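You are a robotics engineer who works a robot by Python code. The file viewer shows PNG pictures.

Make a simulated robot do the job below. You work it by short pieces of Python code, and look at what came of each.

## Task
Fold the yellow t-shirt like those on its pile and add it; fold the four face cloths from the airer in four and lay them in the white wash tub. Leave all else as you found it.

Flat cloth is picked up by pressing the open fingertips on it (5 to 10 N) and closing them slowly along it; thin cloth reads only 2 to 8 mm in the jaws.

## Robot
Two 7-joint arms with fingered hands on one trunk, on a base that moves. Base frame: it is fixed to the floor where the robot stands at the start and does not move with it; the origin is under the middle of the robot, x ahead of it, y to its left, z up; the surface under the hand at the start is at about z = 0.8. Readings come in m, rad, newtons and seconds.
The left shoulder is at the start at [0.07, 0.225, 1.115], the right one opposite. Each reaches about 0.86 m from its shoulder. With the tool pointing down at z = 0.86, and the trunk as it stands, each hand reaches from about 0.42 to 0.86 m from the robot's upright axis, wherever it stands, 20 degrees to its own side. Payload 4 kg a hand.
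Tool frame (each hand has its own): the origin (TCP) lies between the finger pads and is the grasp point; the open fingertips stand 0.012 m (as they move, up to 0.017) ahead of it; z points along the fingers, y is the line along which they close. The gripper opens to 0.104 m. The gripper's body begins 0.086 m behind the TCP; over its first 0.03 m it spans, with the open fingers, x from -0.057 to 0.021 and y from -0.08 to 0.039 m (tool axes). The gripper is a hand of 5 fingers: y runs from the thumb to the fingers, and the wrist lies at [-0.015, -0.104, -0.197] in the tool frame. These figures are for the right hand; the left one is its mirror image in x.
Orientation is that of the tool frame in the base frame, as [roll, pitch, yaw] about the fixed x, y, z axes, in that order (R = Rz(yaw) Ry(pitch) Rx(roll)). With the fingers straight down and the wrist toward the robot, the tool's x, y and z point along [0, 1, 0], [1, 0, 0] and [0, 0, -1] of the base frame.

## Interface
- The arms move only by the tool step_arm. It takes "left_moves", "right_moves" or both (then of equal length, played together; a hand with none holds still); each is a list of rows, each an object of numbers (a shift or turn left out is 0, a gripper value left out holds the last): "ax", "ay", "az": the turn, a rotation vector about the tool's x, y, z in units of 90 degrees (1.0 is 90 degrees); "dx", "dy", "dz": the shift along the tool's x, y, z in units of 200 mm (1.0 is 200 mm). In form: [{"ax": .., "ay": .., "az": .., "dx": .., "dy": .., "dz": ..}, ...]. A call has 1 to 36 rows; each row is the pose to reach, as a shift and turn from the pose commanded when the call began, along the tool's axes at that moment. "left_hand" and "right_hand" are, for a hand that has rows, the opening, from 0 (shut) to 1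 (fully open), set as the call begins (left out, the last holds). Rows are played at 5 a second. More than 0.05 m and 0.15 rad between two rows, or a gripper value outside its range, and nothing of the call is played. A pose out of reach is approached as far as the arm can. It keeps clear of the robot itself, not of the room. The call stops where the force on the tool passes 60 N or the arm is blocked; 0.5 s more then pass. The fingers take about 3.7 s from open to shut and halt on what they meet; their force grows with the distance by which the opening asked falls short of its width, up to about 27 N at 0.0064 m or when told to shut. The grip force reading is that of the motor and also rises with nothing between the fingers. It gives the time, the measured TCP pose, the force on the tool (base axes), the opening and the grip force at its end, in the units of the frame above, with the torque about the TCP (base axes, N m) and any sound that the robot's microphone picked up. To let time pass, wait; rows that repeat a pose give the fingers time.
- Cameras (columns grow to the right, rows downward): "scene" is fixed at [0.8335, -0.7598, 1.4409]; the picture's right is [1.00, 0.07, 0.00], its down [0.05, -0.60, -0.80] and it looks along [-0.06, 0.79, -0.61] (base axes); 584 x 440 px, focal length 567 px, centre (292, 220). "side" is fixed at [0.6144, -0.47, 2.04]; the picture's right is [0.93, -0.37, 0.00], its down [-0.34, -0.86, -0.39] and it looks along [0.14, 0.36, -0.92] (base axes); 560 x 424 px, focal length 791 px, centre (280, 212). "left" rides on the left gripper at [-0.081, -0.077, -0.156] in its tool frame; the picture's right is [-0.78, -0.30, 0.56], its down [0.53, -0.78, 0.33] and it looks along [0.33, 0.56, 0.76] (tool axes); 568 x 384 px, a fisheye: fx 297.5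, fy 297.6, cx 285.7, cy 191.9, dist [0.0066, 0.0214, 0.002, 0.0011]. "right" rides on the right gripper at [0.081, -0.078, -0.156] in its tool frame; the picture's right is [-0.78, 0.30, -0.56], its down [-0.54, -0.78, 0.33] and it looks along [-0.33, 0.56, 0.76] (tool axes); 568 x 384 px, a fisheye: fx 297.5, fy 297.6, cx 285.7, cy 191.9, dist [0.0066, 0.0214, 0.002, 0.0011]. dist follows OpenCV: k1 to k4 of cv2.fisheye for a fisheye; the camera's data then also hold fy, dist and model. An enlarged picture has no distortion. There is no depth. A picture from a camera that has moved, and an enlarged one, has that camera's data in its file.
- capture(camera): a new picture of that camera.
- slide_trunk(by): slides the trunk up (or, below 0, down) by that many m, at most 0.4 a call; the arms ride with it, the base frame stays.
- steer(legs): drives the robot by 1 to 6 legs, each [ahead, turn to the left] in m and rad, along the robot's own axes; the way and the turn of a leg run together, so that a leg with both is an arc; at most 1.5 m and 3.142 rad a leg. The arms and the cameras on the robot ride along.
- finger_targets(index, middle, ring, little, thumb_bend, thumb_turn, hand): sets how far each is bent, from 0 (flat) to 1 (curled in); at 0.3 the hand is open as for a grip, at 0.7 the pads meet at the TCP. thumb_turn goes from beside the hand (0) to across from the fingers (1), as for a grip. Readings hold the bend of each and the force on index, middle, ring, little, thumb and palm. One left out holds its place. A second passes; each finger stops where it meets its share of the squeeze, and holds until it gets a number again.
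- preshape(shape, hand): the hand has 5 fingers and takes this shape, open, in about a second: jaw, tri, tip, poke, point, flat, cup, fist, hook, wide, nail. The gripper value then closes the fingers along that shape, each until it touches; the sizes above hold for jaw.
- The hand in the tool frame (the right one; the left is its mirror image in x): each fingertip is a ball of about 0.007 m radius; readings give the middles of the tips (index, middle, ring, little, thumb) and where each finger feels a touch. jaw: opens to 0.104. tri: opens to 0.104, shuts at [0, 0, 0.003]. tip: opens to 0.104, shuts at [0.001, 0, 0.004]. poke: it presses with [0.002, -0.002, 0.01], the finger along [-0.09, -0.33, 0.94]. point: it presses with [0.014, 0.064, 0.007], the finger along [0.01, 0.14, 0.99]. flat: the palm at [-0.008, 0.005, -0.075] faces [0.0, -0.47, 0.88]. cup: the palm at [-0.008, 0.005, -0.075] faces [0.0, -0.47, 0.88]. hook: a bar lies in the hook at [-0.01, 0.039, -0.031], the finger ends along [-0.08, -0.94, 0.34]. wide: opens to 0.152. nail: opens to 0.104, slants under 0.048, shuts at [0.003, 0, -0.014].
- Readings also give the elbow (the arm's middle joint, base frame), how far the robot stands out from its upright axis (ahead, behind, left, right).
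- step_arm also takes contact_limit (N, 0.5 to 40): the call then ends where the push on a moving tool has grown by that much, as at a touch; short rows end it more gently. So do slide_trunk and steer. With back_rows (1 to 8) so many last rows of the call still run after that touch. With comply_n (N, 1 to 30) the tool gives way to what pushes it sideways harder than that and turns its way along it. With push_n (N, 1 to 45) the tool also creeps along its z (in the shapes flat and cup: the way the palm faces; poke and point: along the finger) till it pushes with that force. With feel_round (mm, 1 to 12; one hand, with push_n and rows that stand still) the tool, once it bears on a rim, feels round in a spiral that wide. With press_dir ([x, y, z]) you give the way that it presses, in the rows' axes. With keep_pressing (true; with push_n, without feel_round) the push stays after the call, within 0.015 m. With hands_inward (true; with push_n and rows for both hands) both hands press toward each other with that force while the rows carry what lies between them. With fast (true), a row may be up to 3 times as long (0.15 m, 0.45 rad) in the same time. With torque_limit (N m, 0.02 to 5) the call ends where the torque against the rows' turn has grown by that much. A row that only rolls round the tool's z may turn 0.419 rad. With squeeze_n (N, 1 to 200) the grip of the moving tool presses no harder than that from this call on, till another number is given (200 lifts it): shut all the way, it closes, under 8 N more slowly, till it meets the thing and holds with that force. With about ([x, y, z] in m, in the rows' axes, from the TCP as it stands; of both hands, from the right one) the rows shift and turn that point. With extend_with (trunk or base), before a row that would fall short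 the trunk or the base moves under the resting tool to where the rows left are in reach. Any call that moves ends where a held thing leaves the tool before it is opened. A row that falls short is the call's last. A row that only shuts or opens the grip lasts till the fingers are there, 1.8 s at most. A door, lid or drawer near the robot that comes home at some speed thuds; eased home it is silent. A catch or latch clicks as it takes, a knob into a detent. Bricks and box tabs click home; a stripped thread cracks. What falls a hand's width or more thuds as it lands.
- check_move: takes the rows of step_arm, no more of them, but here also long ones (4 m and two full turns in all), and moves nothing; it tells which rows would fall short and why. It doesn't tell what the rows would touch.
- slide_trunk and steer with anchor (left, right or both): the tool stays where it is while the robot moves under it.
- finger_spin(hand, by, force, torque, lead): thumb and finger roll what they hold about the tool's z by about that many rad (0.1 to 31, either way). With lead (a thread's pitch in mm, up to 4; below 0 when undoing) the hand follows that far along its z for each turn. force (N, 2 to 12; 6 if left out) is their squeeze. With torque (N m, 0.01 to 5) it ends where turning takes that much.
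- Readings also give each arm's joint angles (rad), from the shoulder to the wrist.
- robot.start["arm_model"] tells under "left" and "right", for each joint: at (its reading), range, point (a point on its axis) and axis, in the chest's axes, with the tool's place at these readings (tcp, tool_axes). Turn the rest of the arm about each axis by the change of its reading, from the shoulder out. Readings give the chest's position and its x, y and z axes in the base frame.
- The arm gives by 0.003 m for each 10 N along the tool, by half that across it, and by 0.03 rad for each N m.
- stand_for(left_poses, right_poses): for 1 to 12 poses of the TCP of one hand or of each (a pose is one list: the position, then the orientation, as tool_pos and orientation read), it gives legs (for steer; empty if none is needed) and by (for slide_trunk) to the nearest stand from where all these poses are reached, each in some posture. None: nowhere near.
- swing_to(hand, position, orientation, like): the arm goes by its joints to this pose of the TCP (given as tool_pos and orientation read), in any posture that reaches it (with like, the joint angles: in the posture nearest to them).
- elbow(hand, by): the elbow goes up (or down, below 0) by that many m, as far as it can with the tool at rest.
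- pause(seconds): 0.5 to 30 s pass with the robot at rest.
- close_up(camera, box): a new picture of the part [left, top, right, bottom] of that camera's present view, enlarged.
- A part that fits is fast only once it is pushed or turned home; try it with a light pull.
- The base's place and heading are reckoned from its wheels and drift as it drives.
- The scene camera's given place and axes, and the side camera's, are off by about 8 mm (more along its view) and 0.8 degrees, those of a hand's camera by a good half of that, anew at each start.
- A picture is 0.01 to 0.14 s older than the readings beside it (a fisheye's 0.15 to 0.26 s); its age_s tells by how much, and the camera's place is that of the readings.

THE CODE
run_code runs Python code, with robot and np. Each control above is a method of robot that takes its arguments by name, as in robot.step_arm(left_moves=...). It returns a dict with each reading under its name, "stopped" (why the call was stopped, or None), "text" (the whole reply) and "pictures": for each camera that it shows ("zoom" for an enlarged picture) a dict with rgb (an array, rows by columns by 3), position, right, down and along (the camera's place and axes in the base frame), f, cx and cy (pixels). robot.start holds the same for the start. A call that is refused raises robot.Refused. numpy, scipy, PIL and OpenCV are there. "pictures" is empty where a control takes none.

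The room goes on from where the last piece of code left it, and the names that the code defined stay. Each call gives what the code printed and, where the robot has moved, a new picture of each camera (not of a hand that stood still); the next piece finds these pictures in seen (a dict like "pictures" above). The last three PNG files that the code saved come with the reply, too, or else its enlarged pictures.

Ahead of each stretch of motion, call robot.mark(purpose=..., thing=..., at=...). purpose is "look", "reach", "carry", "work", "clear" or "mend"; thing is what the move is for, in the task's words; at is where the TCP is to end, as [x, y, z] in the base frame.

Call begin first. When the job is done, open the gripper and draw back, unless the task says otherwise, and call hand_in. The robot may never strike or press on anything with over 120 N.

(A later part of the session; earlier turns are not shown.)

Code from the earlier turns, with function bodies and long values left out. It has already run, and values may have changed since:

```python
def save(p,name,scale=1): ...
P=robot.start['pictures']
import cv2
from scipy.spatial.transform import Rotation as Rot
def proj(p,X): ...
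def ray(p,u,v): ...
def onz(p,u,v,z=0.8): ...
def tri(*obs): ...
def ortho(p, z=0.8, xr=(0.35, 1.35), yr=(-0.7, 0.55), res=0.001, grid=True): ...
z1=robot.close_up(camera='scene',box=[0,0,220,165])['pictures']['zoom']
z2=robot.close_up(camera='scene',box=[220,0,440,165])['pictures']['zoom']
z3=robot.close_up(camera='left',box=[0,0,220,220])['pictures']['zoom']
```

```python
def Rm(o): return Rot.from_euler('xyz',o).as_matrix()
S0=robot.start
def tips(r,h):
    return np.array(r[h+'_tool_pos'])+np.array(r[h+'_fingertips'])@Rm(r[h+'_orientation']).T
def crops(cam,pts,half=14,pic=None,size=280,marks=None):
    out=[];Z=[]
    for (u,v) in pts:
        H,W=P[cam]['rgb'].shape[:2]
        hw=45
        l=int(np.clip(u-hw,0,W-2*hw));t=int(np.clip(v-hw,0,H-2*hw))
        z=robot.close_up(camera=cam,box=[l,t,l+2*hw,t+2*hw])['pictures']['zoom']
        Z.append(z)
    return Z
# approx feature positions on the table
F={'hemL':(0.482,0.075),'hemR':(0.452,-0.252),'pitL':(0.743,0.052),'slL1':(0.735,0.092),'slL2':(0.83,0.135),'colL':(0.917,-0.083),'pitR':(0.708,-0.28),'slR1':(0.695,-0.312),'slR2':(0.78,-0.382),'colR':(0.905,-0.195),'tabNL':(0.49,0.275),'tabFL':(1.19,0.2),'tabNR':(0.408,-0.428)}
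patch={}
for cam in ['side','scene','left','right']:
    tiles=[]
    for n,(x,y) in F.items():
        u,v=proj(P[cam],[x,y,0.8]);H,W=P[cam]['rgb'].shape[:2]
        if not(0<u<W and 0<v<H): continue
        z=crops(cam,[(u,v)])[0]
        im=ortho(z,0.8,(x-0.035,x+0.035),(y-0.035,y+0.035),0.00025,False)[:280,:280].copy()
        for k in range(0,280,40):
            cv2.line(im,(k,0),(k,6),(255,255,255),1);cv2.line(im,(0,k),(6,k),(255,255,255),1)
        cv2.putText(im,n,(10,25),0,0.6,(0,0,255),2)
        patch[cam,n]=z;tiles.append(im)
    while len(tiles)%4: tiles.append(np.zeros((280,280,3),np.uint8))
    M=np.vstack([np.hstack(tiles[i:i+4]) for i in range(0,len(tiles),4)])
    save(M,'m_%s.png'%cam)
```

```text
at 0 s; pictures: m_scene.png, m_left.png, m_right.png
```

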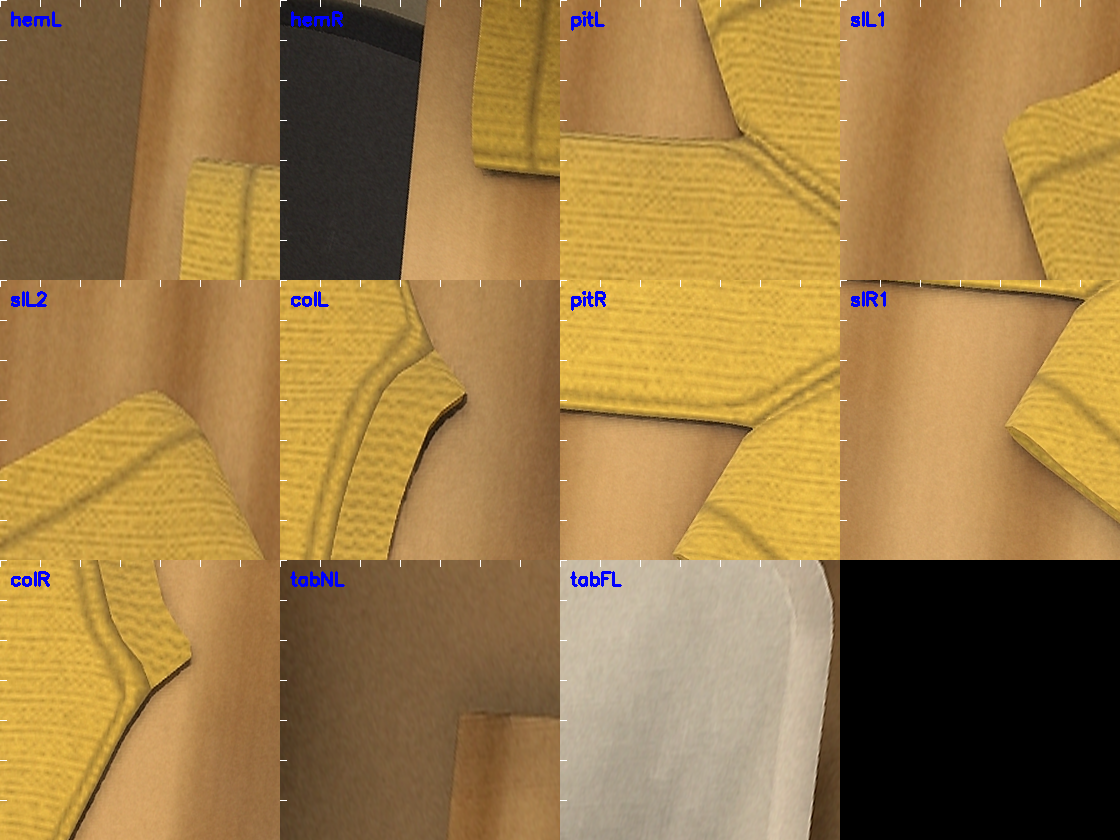

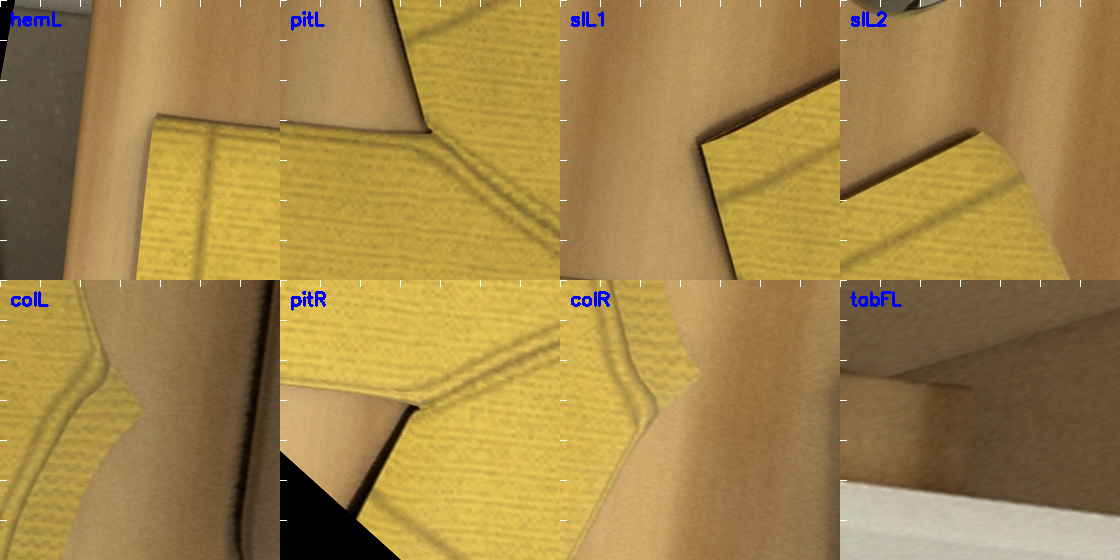

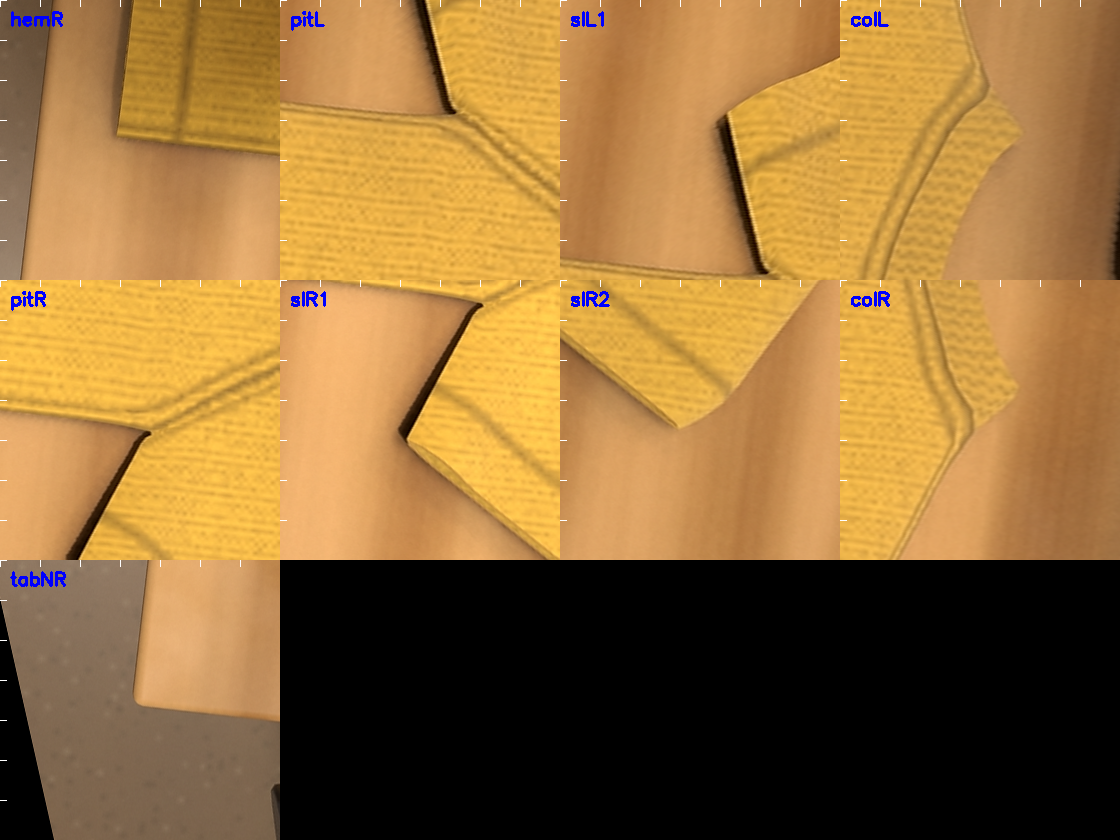

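View /workdir/runs/start0/m_side.png

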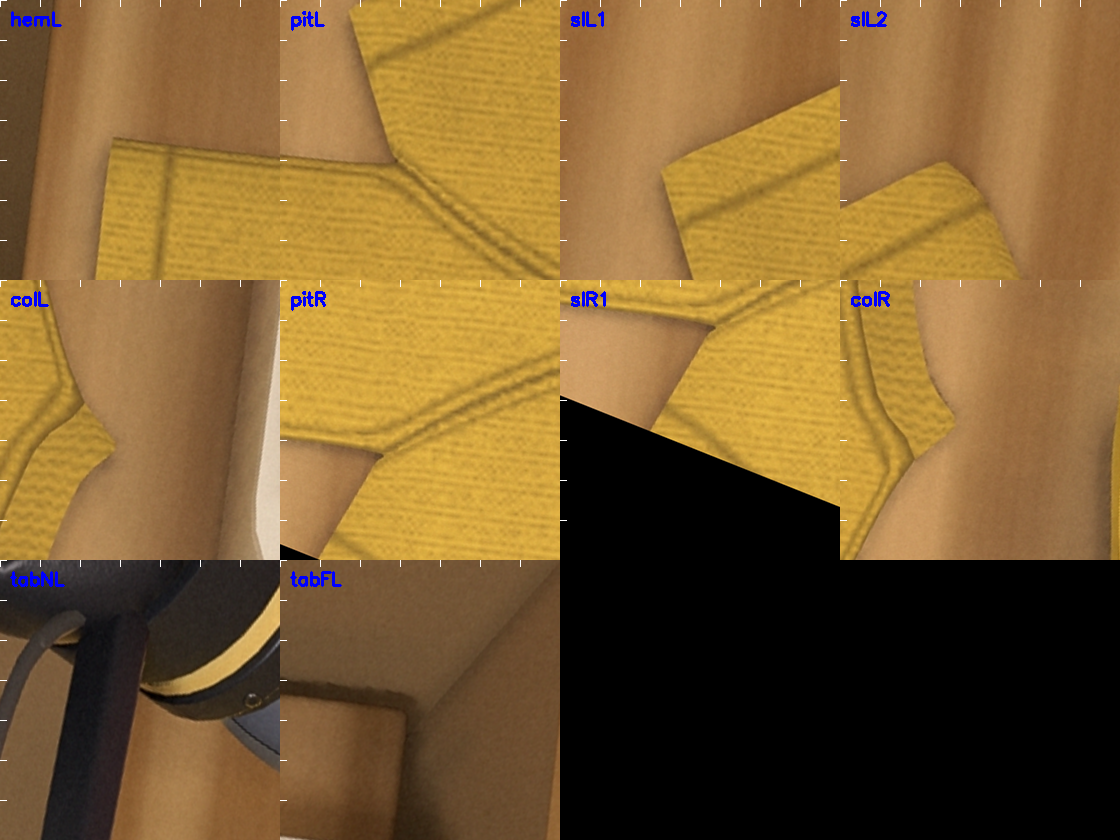

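```python
def mark(z,pts,scale=1.5,col=(255,0,0)):
    im=cv2.resize(z['rgb'],None,fx=scale,fy=scale,interpolation=cv2.INTER_CUBIC)
    for X in pts:
        u,v=proj(z,X);cv2.circle(im,(int((u+.5)*scale),int((v+.5)*scale)),3,col,-1)
    return im
zA=robot.close_up(camera='scene',box=[145,60,255,145])['pictures']['zoom']
zB=robot.close_up(camera='side',box=[70,105,185,195])['pictures']['zoom']
zC=robot.close_up(camera='scene',box=[0,245,110,330])['pictures']['zoom']
save(mark(zA,tips(S0,'left')),'a.png');save(mark(zB,tips(S0,'left')),'b.png');save(mark(zC,tips(S0,'right')),'c.png')
```

```text
at 0 s; pictures: a.png, b.png, c.png
```

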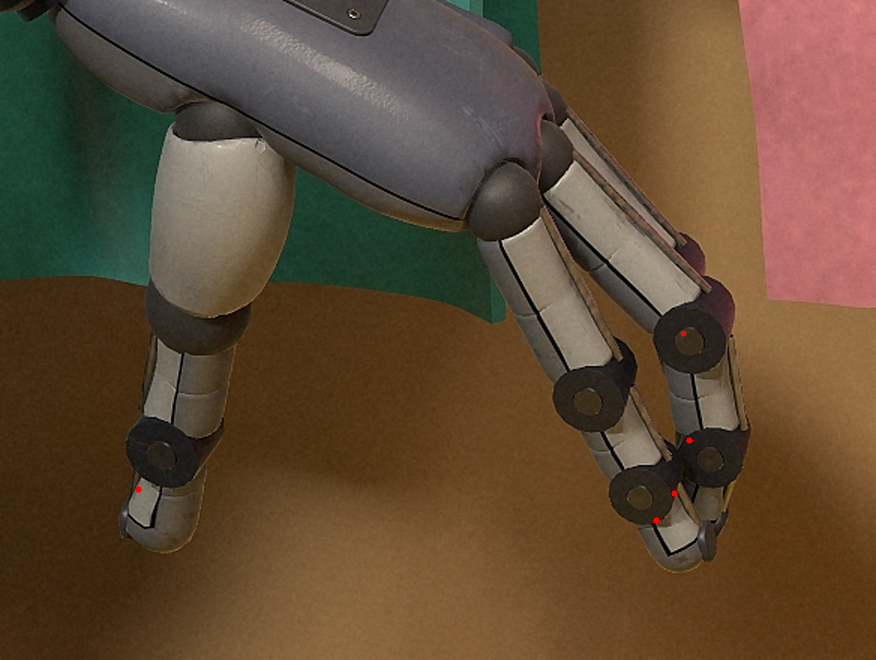

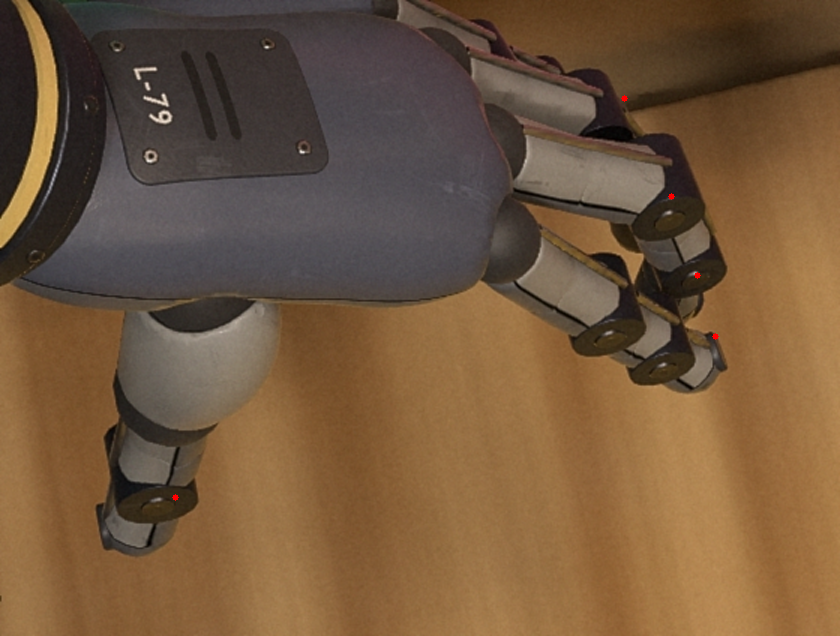

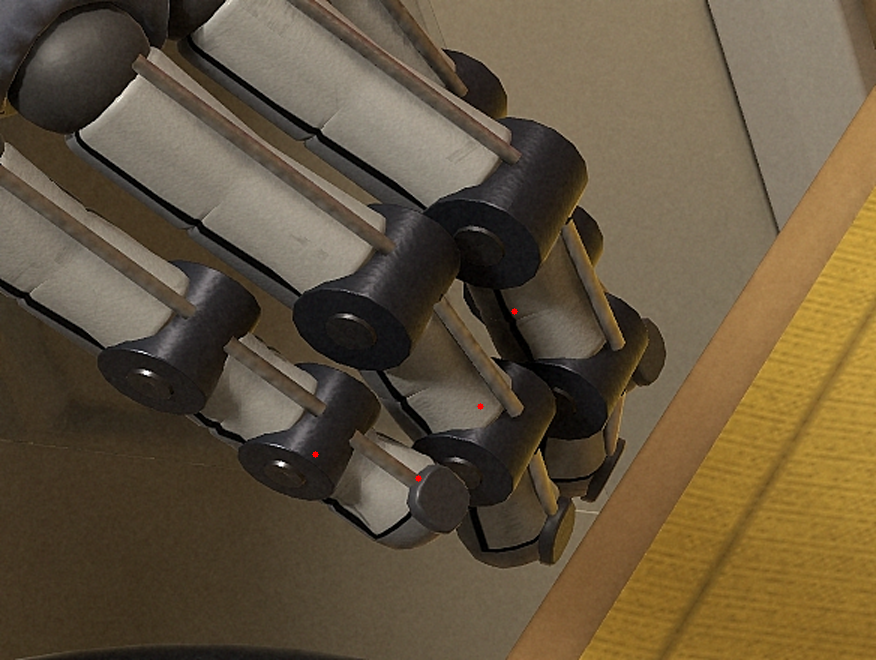

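```python
from scipy.optimize import least_squares
obs_t={'scene':{'hemL':(189,158),'hemR':(196,167),'pitL':(181,133),'slL1':(165,135),'colL':(186,116),'pitR':(194,147),'slR1':(166,145),'colR':(191,97),'tabNL':(180,153)},
'left':{'hemL':(156,116),'pitL':(151,131),'slL1':(143,144),'slL2':(141,132),'colL':(141,131),'pitR':(140,128),'colR':(141,98),'tabFL':(136,107)},
'right':{'hemR':(118,134),'pitL':(176,111),'slL1':(168,114),'colL':(181,132),'pitR':(151,153),'slR1':(127,161),'slR2':(120,147),'colR':(178,107),'tabNR':(134,144)},
'side':{'hemL':(113,138),'pitL':(118,160),'slL1':(103,168),'slL2':(106,162),'colL':(118,170),'pitR':(105,175),'colR':(116,142),'tabFL':(127,150)}}
O=[]  # cam, name, direction in cam axes
def camdir(p0,d): return np.array([d@p0['right'],d@p0['down'],d@p0['along']])
for c,dd in obs_t.items():
    for n,(a,b) in dd.items():
        X=np.array([F[n][0]-0.035+a*0.00025,F[n][1]+0.035-b*0.00025,0.8]);d=X-P[c]['position'];d/=np.linalg.norm(d)
        O.append((c,n,camdir(P[c],d)))
TL=tips(S0,'left');TR=tips(S0,'right')
K={'Lth':TL[4],'Lin':TL[0],'Rli':TR[3],'Rri':TR[2],'Rmi':TR[1]}
for c,z,n,u,v in [('scene',zA,'Lth',163,521),('scene',zA,'Lin',677,540),('side',zB,'Lth',137,526),('side',zB,'Lin',695,364),('scene',zC,'Rli',403,505),('scene',zC,'Rri',508,522),('scene',zC,'Rmi',572,462)]:
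    O.append((c,n,camdir(P[c],ray(z,u/1.5-.5,v/1.5-.5)[1])))
# rail / cloth corners (2x pictures)
zs1=robot.close_up(camera='scene',box=[0,0,220,165])['pictures']['zoom'];zs2=robot.close_up(camera='scene',box=[220,0,440,165])['pictures']['zoom'];zl=robot.close_up(camera='left',box=[0,0,220,220])['pictures']['zoom']
ex=[('scene',zs2,'pkBR',793/2,590/2),('side',P['side'],'pkBR',592/2,135/2),('left',zl,'pkBR',1029/2,628/2),('scene',zs2,'pkBL',119/2,523/2),('side',P['side'],'pkBL',296/2,191/2)]
for c,z,n,u,v in ex: O.append((c,n,camdir(P[c],ray(z,u-.25,v-.25)[1])))
names=sorted(set(n for _,n,_ in O if n not in K));cams=['scene','side','left','right']
X0={n:[*F[n],0.8] for n in F};X0['pkBR']=[0.9,0.17,0.97];X0['pkBL']=[0.66,0.2,0.97]
def Rc(p): return np.stack([p['right'],p['down'],p['along']],1)
def res(x):
    r=[];C={}
    for i,c in enumerate(cams):
        t=x[6*i:6*i+3];w=x[6*i+3:6*i+6];s=1 if i<2 else 0.55
        r+=list(t/(0.006*s))+list(w/(0.009*s))
        C[c]=(P[c]['position']+Rc(P[c])@t,Rc(P[c])@Rot.from_rotvec(w).as_matrix())
    Xs={n:x[25+3*i:28+3*i] for i,n in enumerate(names)};Xs.update(K);zt=x[24]
    r.append((zt-0.8)/0.01)
    for n in names:
        if n.startswith('tab'): r.append((Xs[n][2]-zt)/0.0005)
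        elif not n.startswith('pk'): r.append((Xs[n][2]-zt-0.003)/0.0012)
    for c,n,d in O:
        v=C[c][1].T@(Xs[n]-C[c][0]);L=np.linalg.norm(v)
        r+=list((v/L-d/np.linalg.norm(d))*L/(0.0012 if n in K else 0.0007))
    return np.array(r)
x0=np.r_[np.zeros(24),0.8,np.ravel([X0[n] for n in names])]
sol=least_squares(res,x0,loss='soft_l1');x=sol.x
print('cost',sol.cost,'table z',x[24])
COR={}
for i,c in enumerate(cams): COR[c]=(x[6*i:6*i+3],x[6*i+3:6*i+6]);print(c,np.round(x[6*i:6*i+6],4))
PT={n:x[25+3*i:28+3*i] for i,n in enumerate(names)}
for n in names: print(n,PT[n].round(4))
print(np.abs(res(x)).max())
```

```text
cost 16.54256951696271 table z 0.7994376246036877
scene [-0.0078 -0.0031 -0.0053 -0.0018  0.0005  0.0221]
side [ 0.002   0.0028  0.0072  0.0087  0.0023 -0.0055]
left [-0.0015 -0.0003 -0.0041  0.0015  0.0032 -0.0031]
right [-0.0023 -0.0012  0.0048  0.0002  0.0009 -0.0052]
colL [ 0.9192 -0.0833  0.802 ]
colR [ 0.9073 -0.188   0.8019]
hemL [0.4842 0.0791 0.8024]
hemR [ 0.4488 -0.2513  0.8017]
pitL [0.7456 0.0525 0.8025]
pitR [ 0.7086 -0.2821  0.802 ]
pkBL [0.6676 0.199  0.9907]
pkBR [0.8994 0.167  0.9842]
slL1 [0.7341 0.0894 0.8042]
slL2 [0.8291 0.1354 0.8028]
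slR1 [ 0.6885 -0.3151  0.8038]
slR2 [ 0.7716 -0.3808  0.8024]
tabFL [1.1954 0.2086 0.7994]
tabNL [0.4911 0.2857 0.7994]
tabNR [ 0.4098 -0.4281  0.7994]
2.4558985538622293
at 0 s; pictures: 049_zoom.png, 050_zoom.png, 051_zoom.png
```

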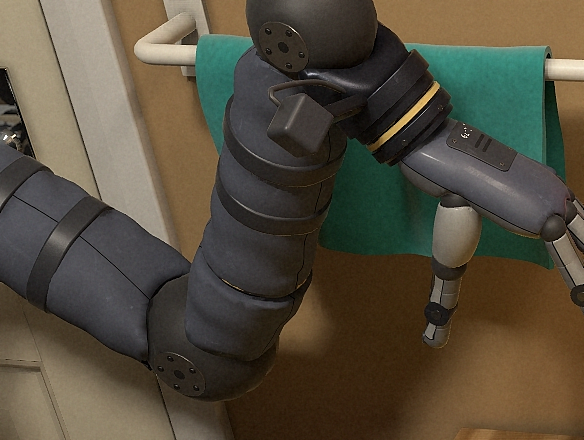

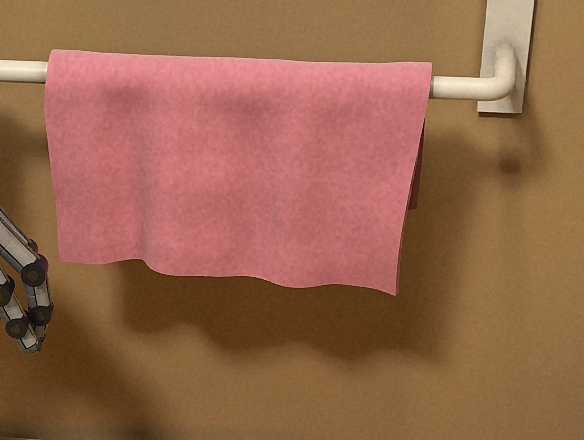

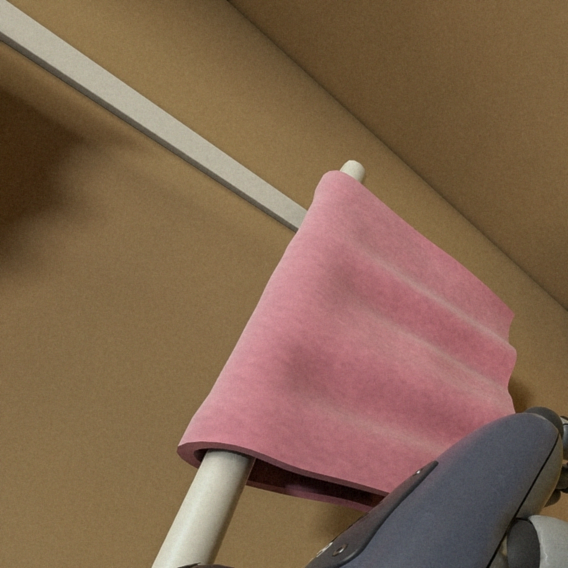

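```python
TH=np.radians(-6.35)
RT=Rot.from_euler('z',TH).as_matrix()
def W(p): return RT@np.asarray(p,float)      # table frame -> base
def T(p): return np.asarray(p,float)@RT      # base -> table frame
state={'r':S0}
CORT={}
for c in cams:
    t,w=COR[c];R0=Rc(P[c])
    dR=R0@Rot.from_rotvec(w).as_matrix()@np.linalg.inv(R0);dt=R0@t
    if c in('left','right'):
        Rt=Rm(S0[c+'_orientation']);CORT[c]=(Rt.T@dR@Rt,Rt.T@dt)
    else: CORT[c]=(dR,dt)
def fix(p,c,r=None):
    # corrected camera, expressed in the TABLE frame
    dR,dt=CORT[c]
    if c in('left','right'):
        Rt=Rm((r or state['r'])[c+'_orientation']);dR=Rt@dR@Rt.T;dt=Rt@dt
    q=dict(p);q['position']=T(np.array(p['position'])+dt)
    for k in('right','down','along'): q[k]=T(dR@np.array(p[k]))
    return q
def cap(c):
    r=robot.capture(camera=c);return fix(r['pictures'][c],c)
def zoom(c,box):
    r=robot.close_up(camera=c,box=[int(b) for b in box]);return fix(r['pictures']['zoom'],c)
for n in names: print(n,T(PT[n]).round(4))
Q={c:fix(P[c],c) for c in cams}
# pile top features: apple stem top, leaf
zp1=zoom('side',[385,245,560,420]);zp2=zoom('right',[215,0,345,100]);zp3=zoom('scene',[385,290,584,440])
s=1/1.5
print('leaf',tri((zp1,478*s,303*s),(zp2,441*s,405*s),(zp3,300*s,350*s)))
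print('collar tips',tri((zp1,529*s,609*s),(zp2,663*s,704*s)),tri((zp1,753*s,540*s),(zp2,734*s,576*s)))
print('fold corners',tri((zp1,266*s,155*s),(zp2,157*s,272*s),(zp3,77*s,113*s)),tri((zp1,626*s,54*s),(zp2,372*s,112*s),(zp3,616*s,162*s)))
print('shoulder',tri((zp1,812*s,455*s),(zp2,732*s,500*s)),tri((zp1,420*s,578*s),(zp2,585*s,700*s)))
print('neck',tri((zp1,620*s,441*s),(zp3,400*s,567*s)))
save(ortho(Q['side'],0.88,(0.9,1.25),(-0.35,0.35),0.0007),'a.png');save(ortho(Q['scene'],0.88,(0.9,1.25),(-0.35,0.35),0.0007),'b.png')
save(ortho(Q['side'],0.80,(0.35,1.25),(-0.35,0.45),0.001),'c.png')
```

```text
colL [0.9228 0.0189 0.802 ]
colR [ 0.9225 -0.0865  0.8019]
hemL [0.4725 0.1322 0.8024]
hemR [ 0.4739 -0.2001  0.8017]
pitL [0.7352 0.1347 0.8025]
pitR [ 0.7355 -0.202   0.802 ]
pkBL [0.6415 0.2716 0.9907]
pkBR [0.8754 0.2654 0.9842]
slL1 [0.7198 0.17   0.8042]
slL2 [0.809  0.2263 0.8028]
slR1 [ 0.7191 -0.237   0.8038]
slR2 [ 0.8089 -0.2931  0.8024]
tabFL [1.165  0.3395 0.7994]
tabNL [0.4565 0.3382 0.7994]
tabNR [ 0.4546 -0.3802  0.7994]
leaf (array([ 1.0228126 , -0.16626994,  0.83391774]), [0.0006, 0.0008, 0.0005])
collar tips (array([ 1.0002527 , -0.29211581,  0.82847896]), [0.0004, 0.0004]) (array([ 1.10065124, -0.28926429,  0.8276063 ]), [0.0003, 0.0003])
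fold corners (array([ 0.95587508, -0.08062656,  0.83513469]), [0.0011, 0.0007, 0.0008]) (array([ 1.12538647, -0.0767404 ,  0.83494517]), [0.0004, 0.001, 0.0011])
shoulder (array([ 1.13594309, -0.26700632,  0.83119549]), [0.0036, 0.0036]) (array([ 0.96036476, -0.26809151,  0.83292257]), [0.0006, 0.0006])
neck (array([ 1.05045467, -0.23982435,  0.84290683]), [0.0066, 0.0066])
at 0 s; pictures: a.png, b.png, c.png
```

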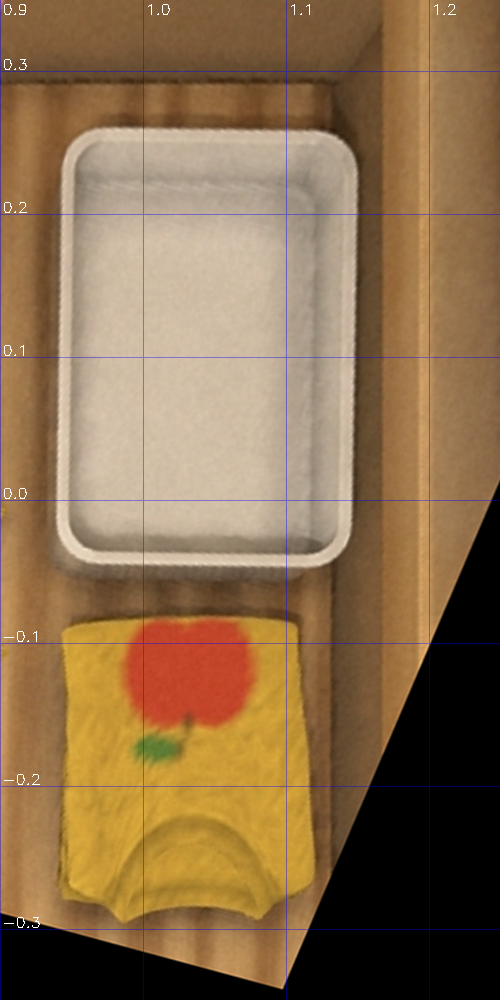

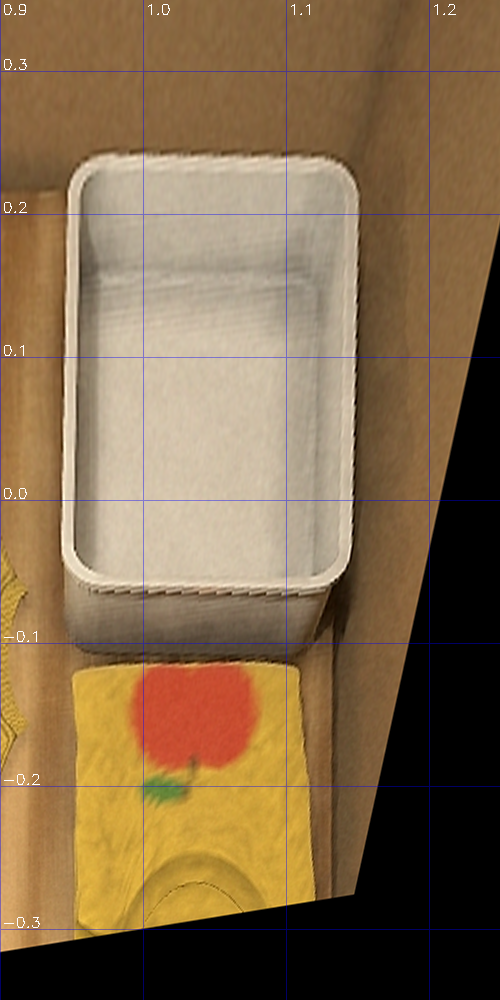

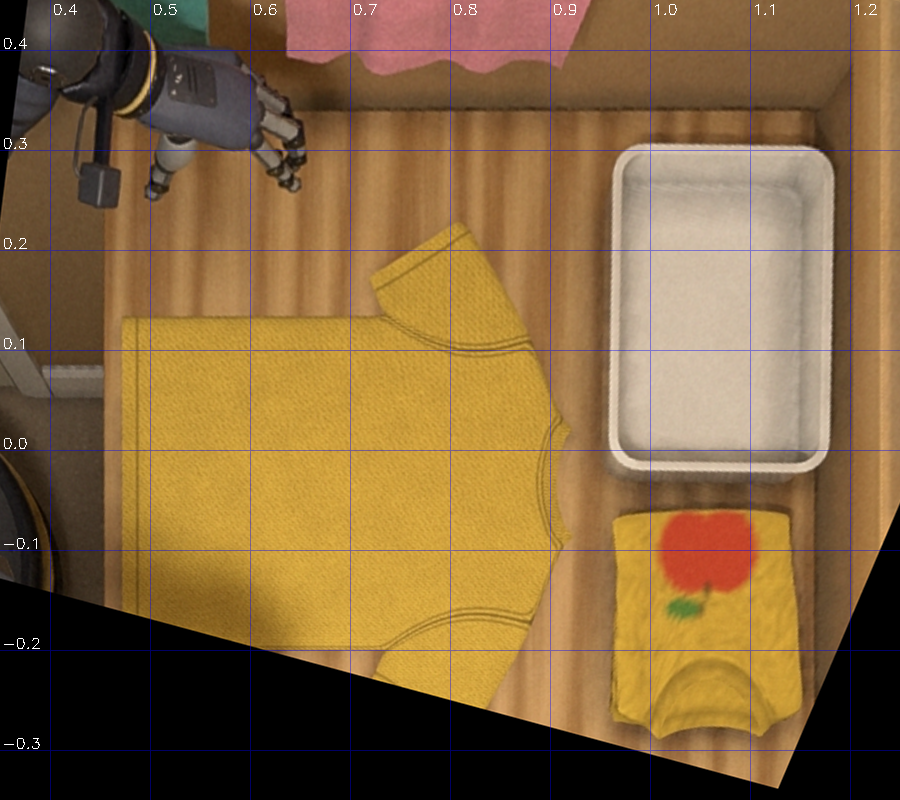

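```python
save(P['right'],'a.png',2.2)
z=zoom('right',[0,200,184,384]);save(z,'b.png',1.5)
z=zoom('side',[0,230,200,424]);save(z,'c.png',1.7)
# rail
zs1f=fix(zs1,'scene');zs2f=fix(zs2,'scene');zlf=fix(zl,'left')
print('rail at pink left edge',tri((zs2f,92/2,143/2),(Q['side'],270/2,85/2),(zlf,460/2,905/2)))
print('rail at pink right edge',tri((zs2f,862/2,175/2),(Q['side'],611/2,5/2)))
print('rail at teal right edge',tri((zs1f,1092/2,140/2),(Q['side'],183/2,100/2)))
def onv(p,u,v,y):
    o,d=ray(p,u,v);return o+d*(y-o[1])/d[1]
def onu(p,u,v,x):
    o,d=ray(p,u,v);return o+d*(x-o[0])/d[0]
for nm,p,a,b,y in [('pink back corner',zs2f,833/2,418/2,0.295),('plate bottom',zs2f,1000/2,225/2,0.34),('arm root',zs2f,1012/2,110/2,0.34),('teal BR',zs1f,1102/2,538/2,0.27),('teal top L',zs1f,393/2,110/2,0.275),('rail end',zs1f,285/2,105/2,0.283),('pink top',zs2f,480/2,115/2,0.29)]:
    print(nm,onv(p,a,b,y).round(3))
```

```text
rail at pink left edge (array([0.64378479, 0.27159458, 1.12345376]), [0.0018, 0.0017, 0.0012])
rail at pink right edge (array([0.88878617, 0.27975606, 1.12039743]), [0.0015, 0.0015])
rail at teal right edge (array([0.58351541, 0.28020767, 1.11855641]), [0.0007, 0.0007])
pink back corner [0.884 0.295 1.033]
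plate bottom [0.933 0.34  1.084]
arm root [0.933 0.34  1.122]
teal BR [0.574 0.27  0.981]
teal top L [0.34  0.275 1.12 ]
rail end [0.295 0.283 1.118]
pink top [0.765 0.29  1.13 ]
at 0 s; pictures: a.png, b.png, c.png
```

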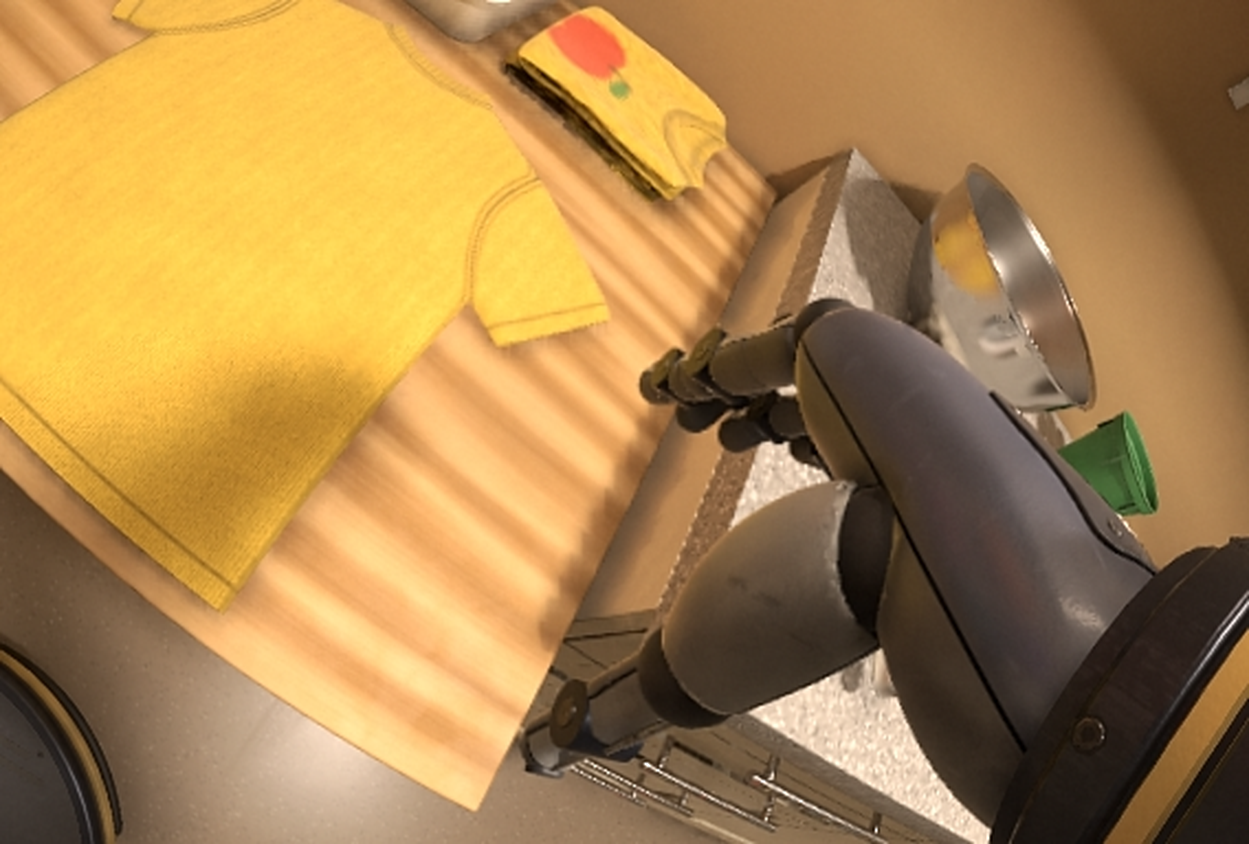

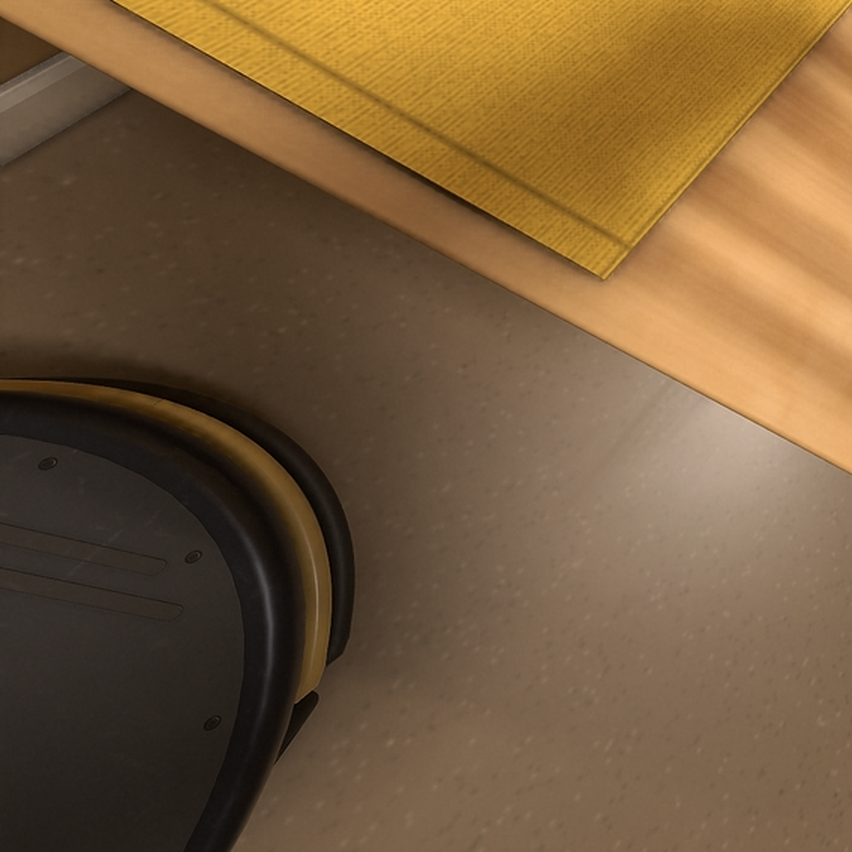

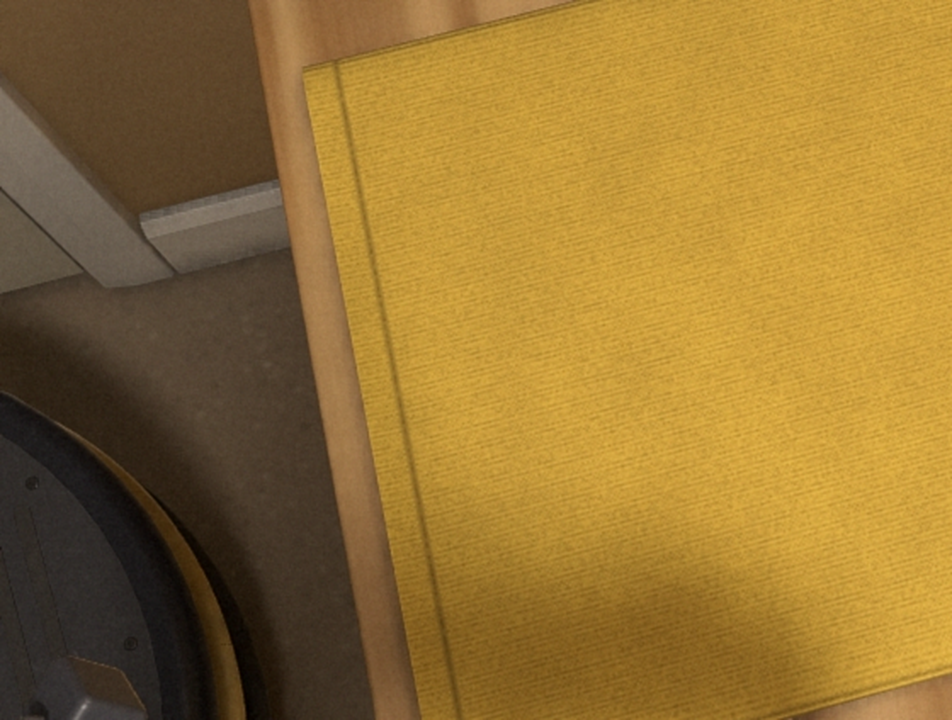

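```python
AM=S0['arm_model']
def rotv(a,t):
    a=np.asarray(a)/np.linalg.norm(a);K=np.array([[0,-a[2],a[1]],[a[2],0,-a[0]],[-a[1],a[0],0]]);return np.eye(3)+np.sin(t)*K+(1-np.cos(t))*K@K
def fk(h,q):
    m=AM[h];R=np.eye(3);t=np.zeros(3);pts=[];ax=[]
    for i in range(7):
        p=np.array(m['point'][i]);a=np.array(m['axis'][i])
        pts.append(R@p+t);ax.append(R@a)
        Ri=rotv(a,q[i]-m['at'][i]);t=R@(p-Ri@p)+t;R=R@Ri
    return R@np.array(m['tcp'])+t,R@np.array(m['tool_axes']).T,np.array(pts),np.array(ax)
def Rz(d): return Rot.from_euler('z',d,degrees=True).as_matrix()
def Ry(d): return Rot.from_euler('y',d,degrees=True).as_matrix()
def Rx(d): return Rot.from_euler('x',d,degrees=True).as_matrix()
R0=np.array([[0,1,0],[1,0,0],[0,0,-1.]]).T
def ori(yaw=0,pitch=0,roll=0):
    # table frame; pitch>0 tips the fingers forward, roll>0 tips them to the left
    return Rz(yaw)@Rx(roll)@Ry(-pitch)@R0
def ik(h,p,R,q0,w=0.02,it=60,qref=None):
    lo,hi=np.array(AM[h]['range']).T;q=np.array(q0,float)
    for k in range(it):
        x,Rr,pts,ax=fk(h,q)
        e=np.r_[p-x,0.25*Rot.from_matrix(R@Rr.T).as_rotvec()]
        if np.linalg.norm(e)<2e-4: break
        J=np.vstack([np.cross(ax,x-pts).T,0.25*ax.T]);Wt=np.ones(7)
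        for _ in range(3):
            Jw=J*Wt;dq=Wt*(Jw.T@np.linalg.solve(Jw@Jw.T+w*w*np.eye(6),e))
            bad=((q+dq>hi-0.01)&(dq>0))|((q+dq<lo+0.01)&(dq<0))
            if not (bad&(Wt>0)).any(): break
            Wt[bad]=0
        s=min(1,0.3/max(np.abs(dq).max(),1e-9));q=np.clip(q+s*dq,lo,hi)
    x,Rr,pts,ax=fk(h,q)
    return q,np.linalg.norm(p-x),np.linalg.norm(Rot.from_matrix(R@Rr.T).as_rotvec()),pts
def swivels(h,p,R,stand,n=24):
    # all postures (analytic elbow circle) for a table-frame pose; stand=(u,v,heading deg,chest z)
    Rb=Rz(stand[2]);c=np.array([stand[0],stand[1],stand[3]]);pc=Rb.T@(np.array(p)-c);Rc_=Rb.T@R
    lo,hi=np.array(AM[h]['range']).T;rng=np.random.default_rng(0);out=[]
    for k in range(n):
        q,e,er,pts=ik(h,pc,Rc_,lo+(hi-lo)*rng.uniform(0.15,0.85,7))
        if e<0.002 and er<0.02: out.append((q,pts@Rb.T+c))
    return out
def showsw(h,p,R,stand):
    o=swivels(h,p,R,stand)
    if not o: print(h,np.round(p,2),'NONE');return
    o.sort(key=lambda a:a[1][3][2])
    print(h,np.round(p,2),len(o),'wrist',o[0][1][5].round(2),'elbow lo',o[0][1][3].round(2),'hi',o[-1][1][3].round(2))
for h in('left','right'):
    x,R,pts,ax=fk(h,S0[h+'_joint angles']);print(x,pts[3]);print(fk(h,np.zeros(7))[2].round(3),fk(h,np.zeros(7))[3].round(2))
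# counter
print('counter far-left top corner on back wall',onu(Q['right'],853/2.2,149/2.2,1.168))
zc=onu(Q['right'],853/2.2,149/2.2,1.168)[2]
for a,b in[(735,520),(765,712),(985,840),(920,300),(1060,470)]: print(onz(Q['right'],a/2.2,b/2.2,zc).round(3))
for a,b in[(972,165),(1092,405)]: print('bowl rim',[onz(Q['right'],a/2.2,b/2.2,zz).round(3) for zz in (0.95,1.0)])
print(robot.stand_for(right_poses=[[*W([1.044,-0.18,0.86]),3.142,0,1.571]]))
```

```text
[ 0.60246036  0.09904515 -0.12926219] [ 0.34087534  0.19725192 -0.18708377]
[[ 0.07   0.155  0.   ]
 [ 0.07   0.225  0.   ]
 [ 0.07   0.225 -0.099]
 [ 0.09   0.225 -0.33 ]
 [ 0.07   0.225 -0.429]
 [ 0.07   0.225 -0.64 ]
 [ 0.07   0.225 -0.695]] [[ 0. -1.  0.]
 [ 1. -0.  0.]
 [-0.  0.  1.]
 [-0. -1.  0.]
 [-0.  0.  1.]
 [ 0. -1.  0.]
 [-0.  0.  1.]]
[ 0.5029873  -0.34542828 -0.09173833] [ 0.19430149 -0.52484974 -0.06143987]
[[ 0.07  -0.155  0.   ]
 [ 0.07  -0.225  0.   ]
 [ 0.07  -0.225 -0.099]
 [ 0.09  -0.225 -0.33 ]
 [ 0.07  -0.225 -0.429]
 [ 0.07  -0.225 -0.64 ]
 [ 0.07  -0.225 -0.695]] [[ 0. -1.  0.]
 [-1.  0. -0.]
 [ 0. -0. -1.]
 [-0. -1.  0.]
 [ 0. -0. -1.]
 [-0. -1.  0.]
 [ 0. -0. -1.]]
counter far-left top corner on back wall [ 1.168      -0.39109991  0.90805415]
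[ 0.657 -0.395  0.908]
[ 0.568 -0.462  0.908]
[ 0.569 -0.757  0.908]
[ 1.031 -0.528  0.908]
[ 1.067 -0.875  0.908]
bowl rim [array([ 1.412, -0.578,  0.95 ]), array([ 1.198, -0.497,  1.   ])]
bowl rim [array([ 1.213, -0.921,  0.95 ]), array([ 1.044, -0.763,  1.   ])]
{'stopped': None, 'text': 'legs: [[0.0, -0.197], [0.3824, 0.0], [0.0, 0.197]]\nby: 0.0', 'legs': [[0.0, -0.197], [0.3824, 0.0], [0.0, 0.197]], 'by': 0.0, 'pictures': {}}
at 0 s; pictures: scene, side
```

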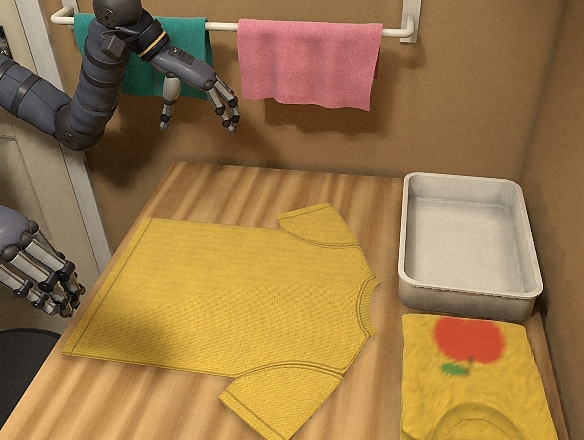

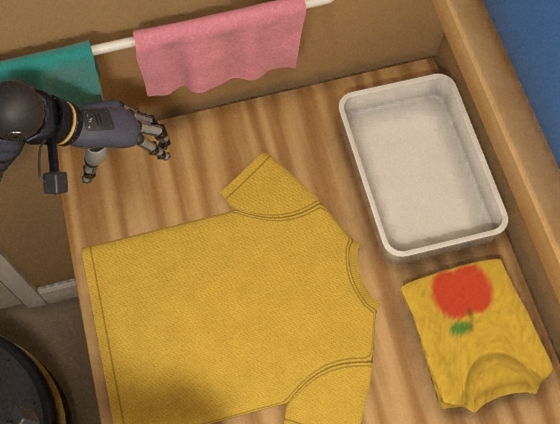

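```python
zr=zoom('right',[0,200,184,384]);zs=zoom('side',[0,230,200,424])
for a in[(48,464),(194,556),(212,722)]:
    print([onz(zr,a[0]/1.5,a[1]/1.5,z).round(3)@RT.T for z in(0.2,0.25,0.3)])
for a in[(32,483),(131,643)]:
    print([W(onz(zs,a[0]/1.7,a[1]/1.7,z)).round(3) for z in(0.2,0.25,0.3)])
for a in[(100,378),(200,392),(300,455),(345,530),(352,600),(340,655),(318,700)]:
    print([W(onz(zr,a[0]/1.5,a[1]/1.5,z)).round(3) for z in(0.05,0.1,0.15)])
z=zoom('left',[440,300,568,384]);save(z,'a.png',1.5)
z=zoom('scene',[0,0,110,110]);save(z,'b.png',1.5)
print('door frame foot',onz(zs,110/1.7,288/1.7,0),onz(zs,175/1.7,273/1.7,0),onz(zs,285/1.7,248/1.7,0))
print('handle',onv(Q['scene'],5,52,0.30))
```

```text
[array([0.21589762, 0.02326409, 0.2       ]), array([0.22638618, 0.00901663, 0.25      ]), array([ 0.23775799, -0.0063353 ,  0.3       ])]
[array([ 0.18307838, -0.09986144,  0.2       ]), array([ 0.19621827, -0.10836692,  0.25      ]), array([ 0.2083643 , -0.11676179,  0.3       ])]
[array([ 0.09361349, -0.18951653,  0.2       ]), array([ 0.11039859, -0.19239062,  0.25      ]), array([ 0.12806696, -0.19636918,  0.3       ])]
[array([0.186, 0.141, 0.2  ]), array([0.198, 0.125, 0.25 ]), array([0.21 , 0.108, 0.3  ])]
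[array([0.219, 0.022, 0.2  ]), array([0.23 , 0.009, 0.25 ]), array([ 0.241, -0.005,  0.3  ])]
[array([0.251, 0.091, 0.05 ]), array([0.259, 0.075, 0.1  ]), array([0.267, 0.059, 0.15 ])]
[array([0.262, 0.021, 0.05 ]), array([0.269, 0.008, 0.1  ]), array([ 0.277, -0.005,  0.15 ])]
[array([ 0.237, -0.087,  0.05 ]), array([ 0.245, -0.094,  0.1  ]), array([ 0.254, -0.102,  0.15 ])]
[array([ 0.19 , -0.165,  0.05 ]), array([ 0.201, -0.17 ,  0.1  ]), array([ 0.211, -0.174,  0.15 ])]
[array([ 0.14 , -0.212,  0.05 ]), array([ 0.153, -0.214,  0.1  ]), array([ 0.166, -0.216,  0.15 ])]
[array([ 0.1  , -0.233,  0.05 ]), array([ 0.115, -0.235,  0.1  ]), array([ 0.129, -0.236,  0.15 ])]
[array([ 0.067, -0.241,  0.05 ]), array([ 0.083, -0.242,  0.1  ]), array([ 0.099, -0.243,  0.15 ])]
door frame foot [0.18766638 0.34814763 0.        ] [0.23410632 0.34713643 0.        ] [0.31311429 0.34512983 0.        ]
handle [0.16147548 0.3        1.04482514]
at 0 s; pictures: a.png, b.png
```

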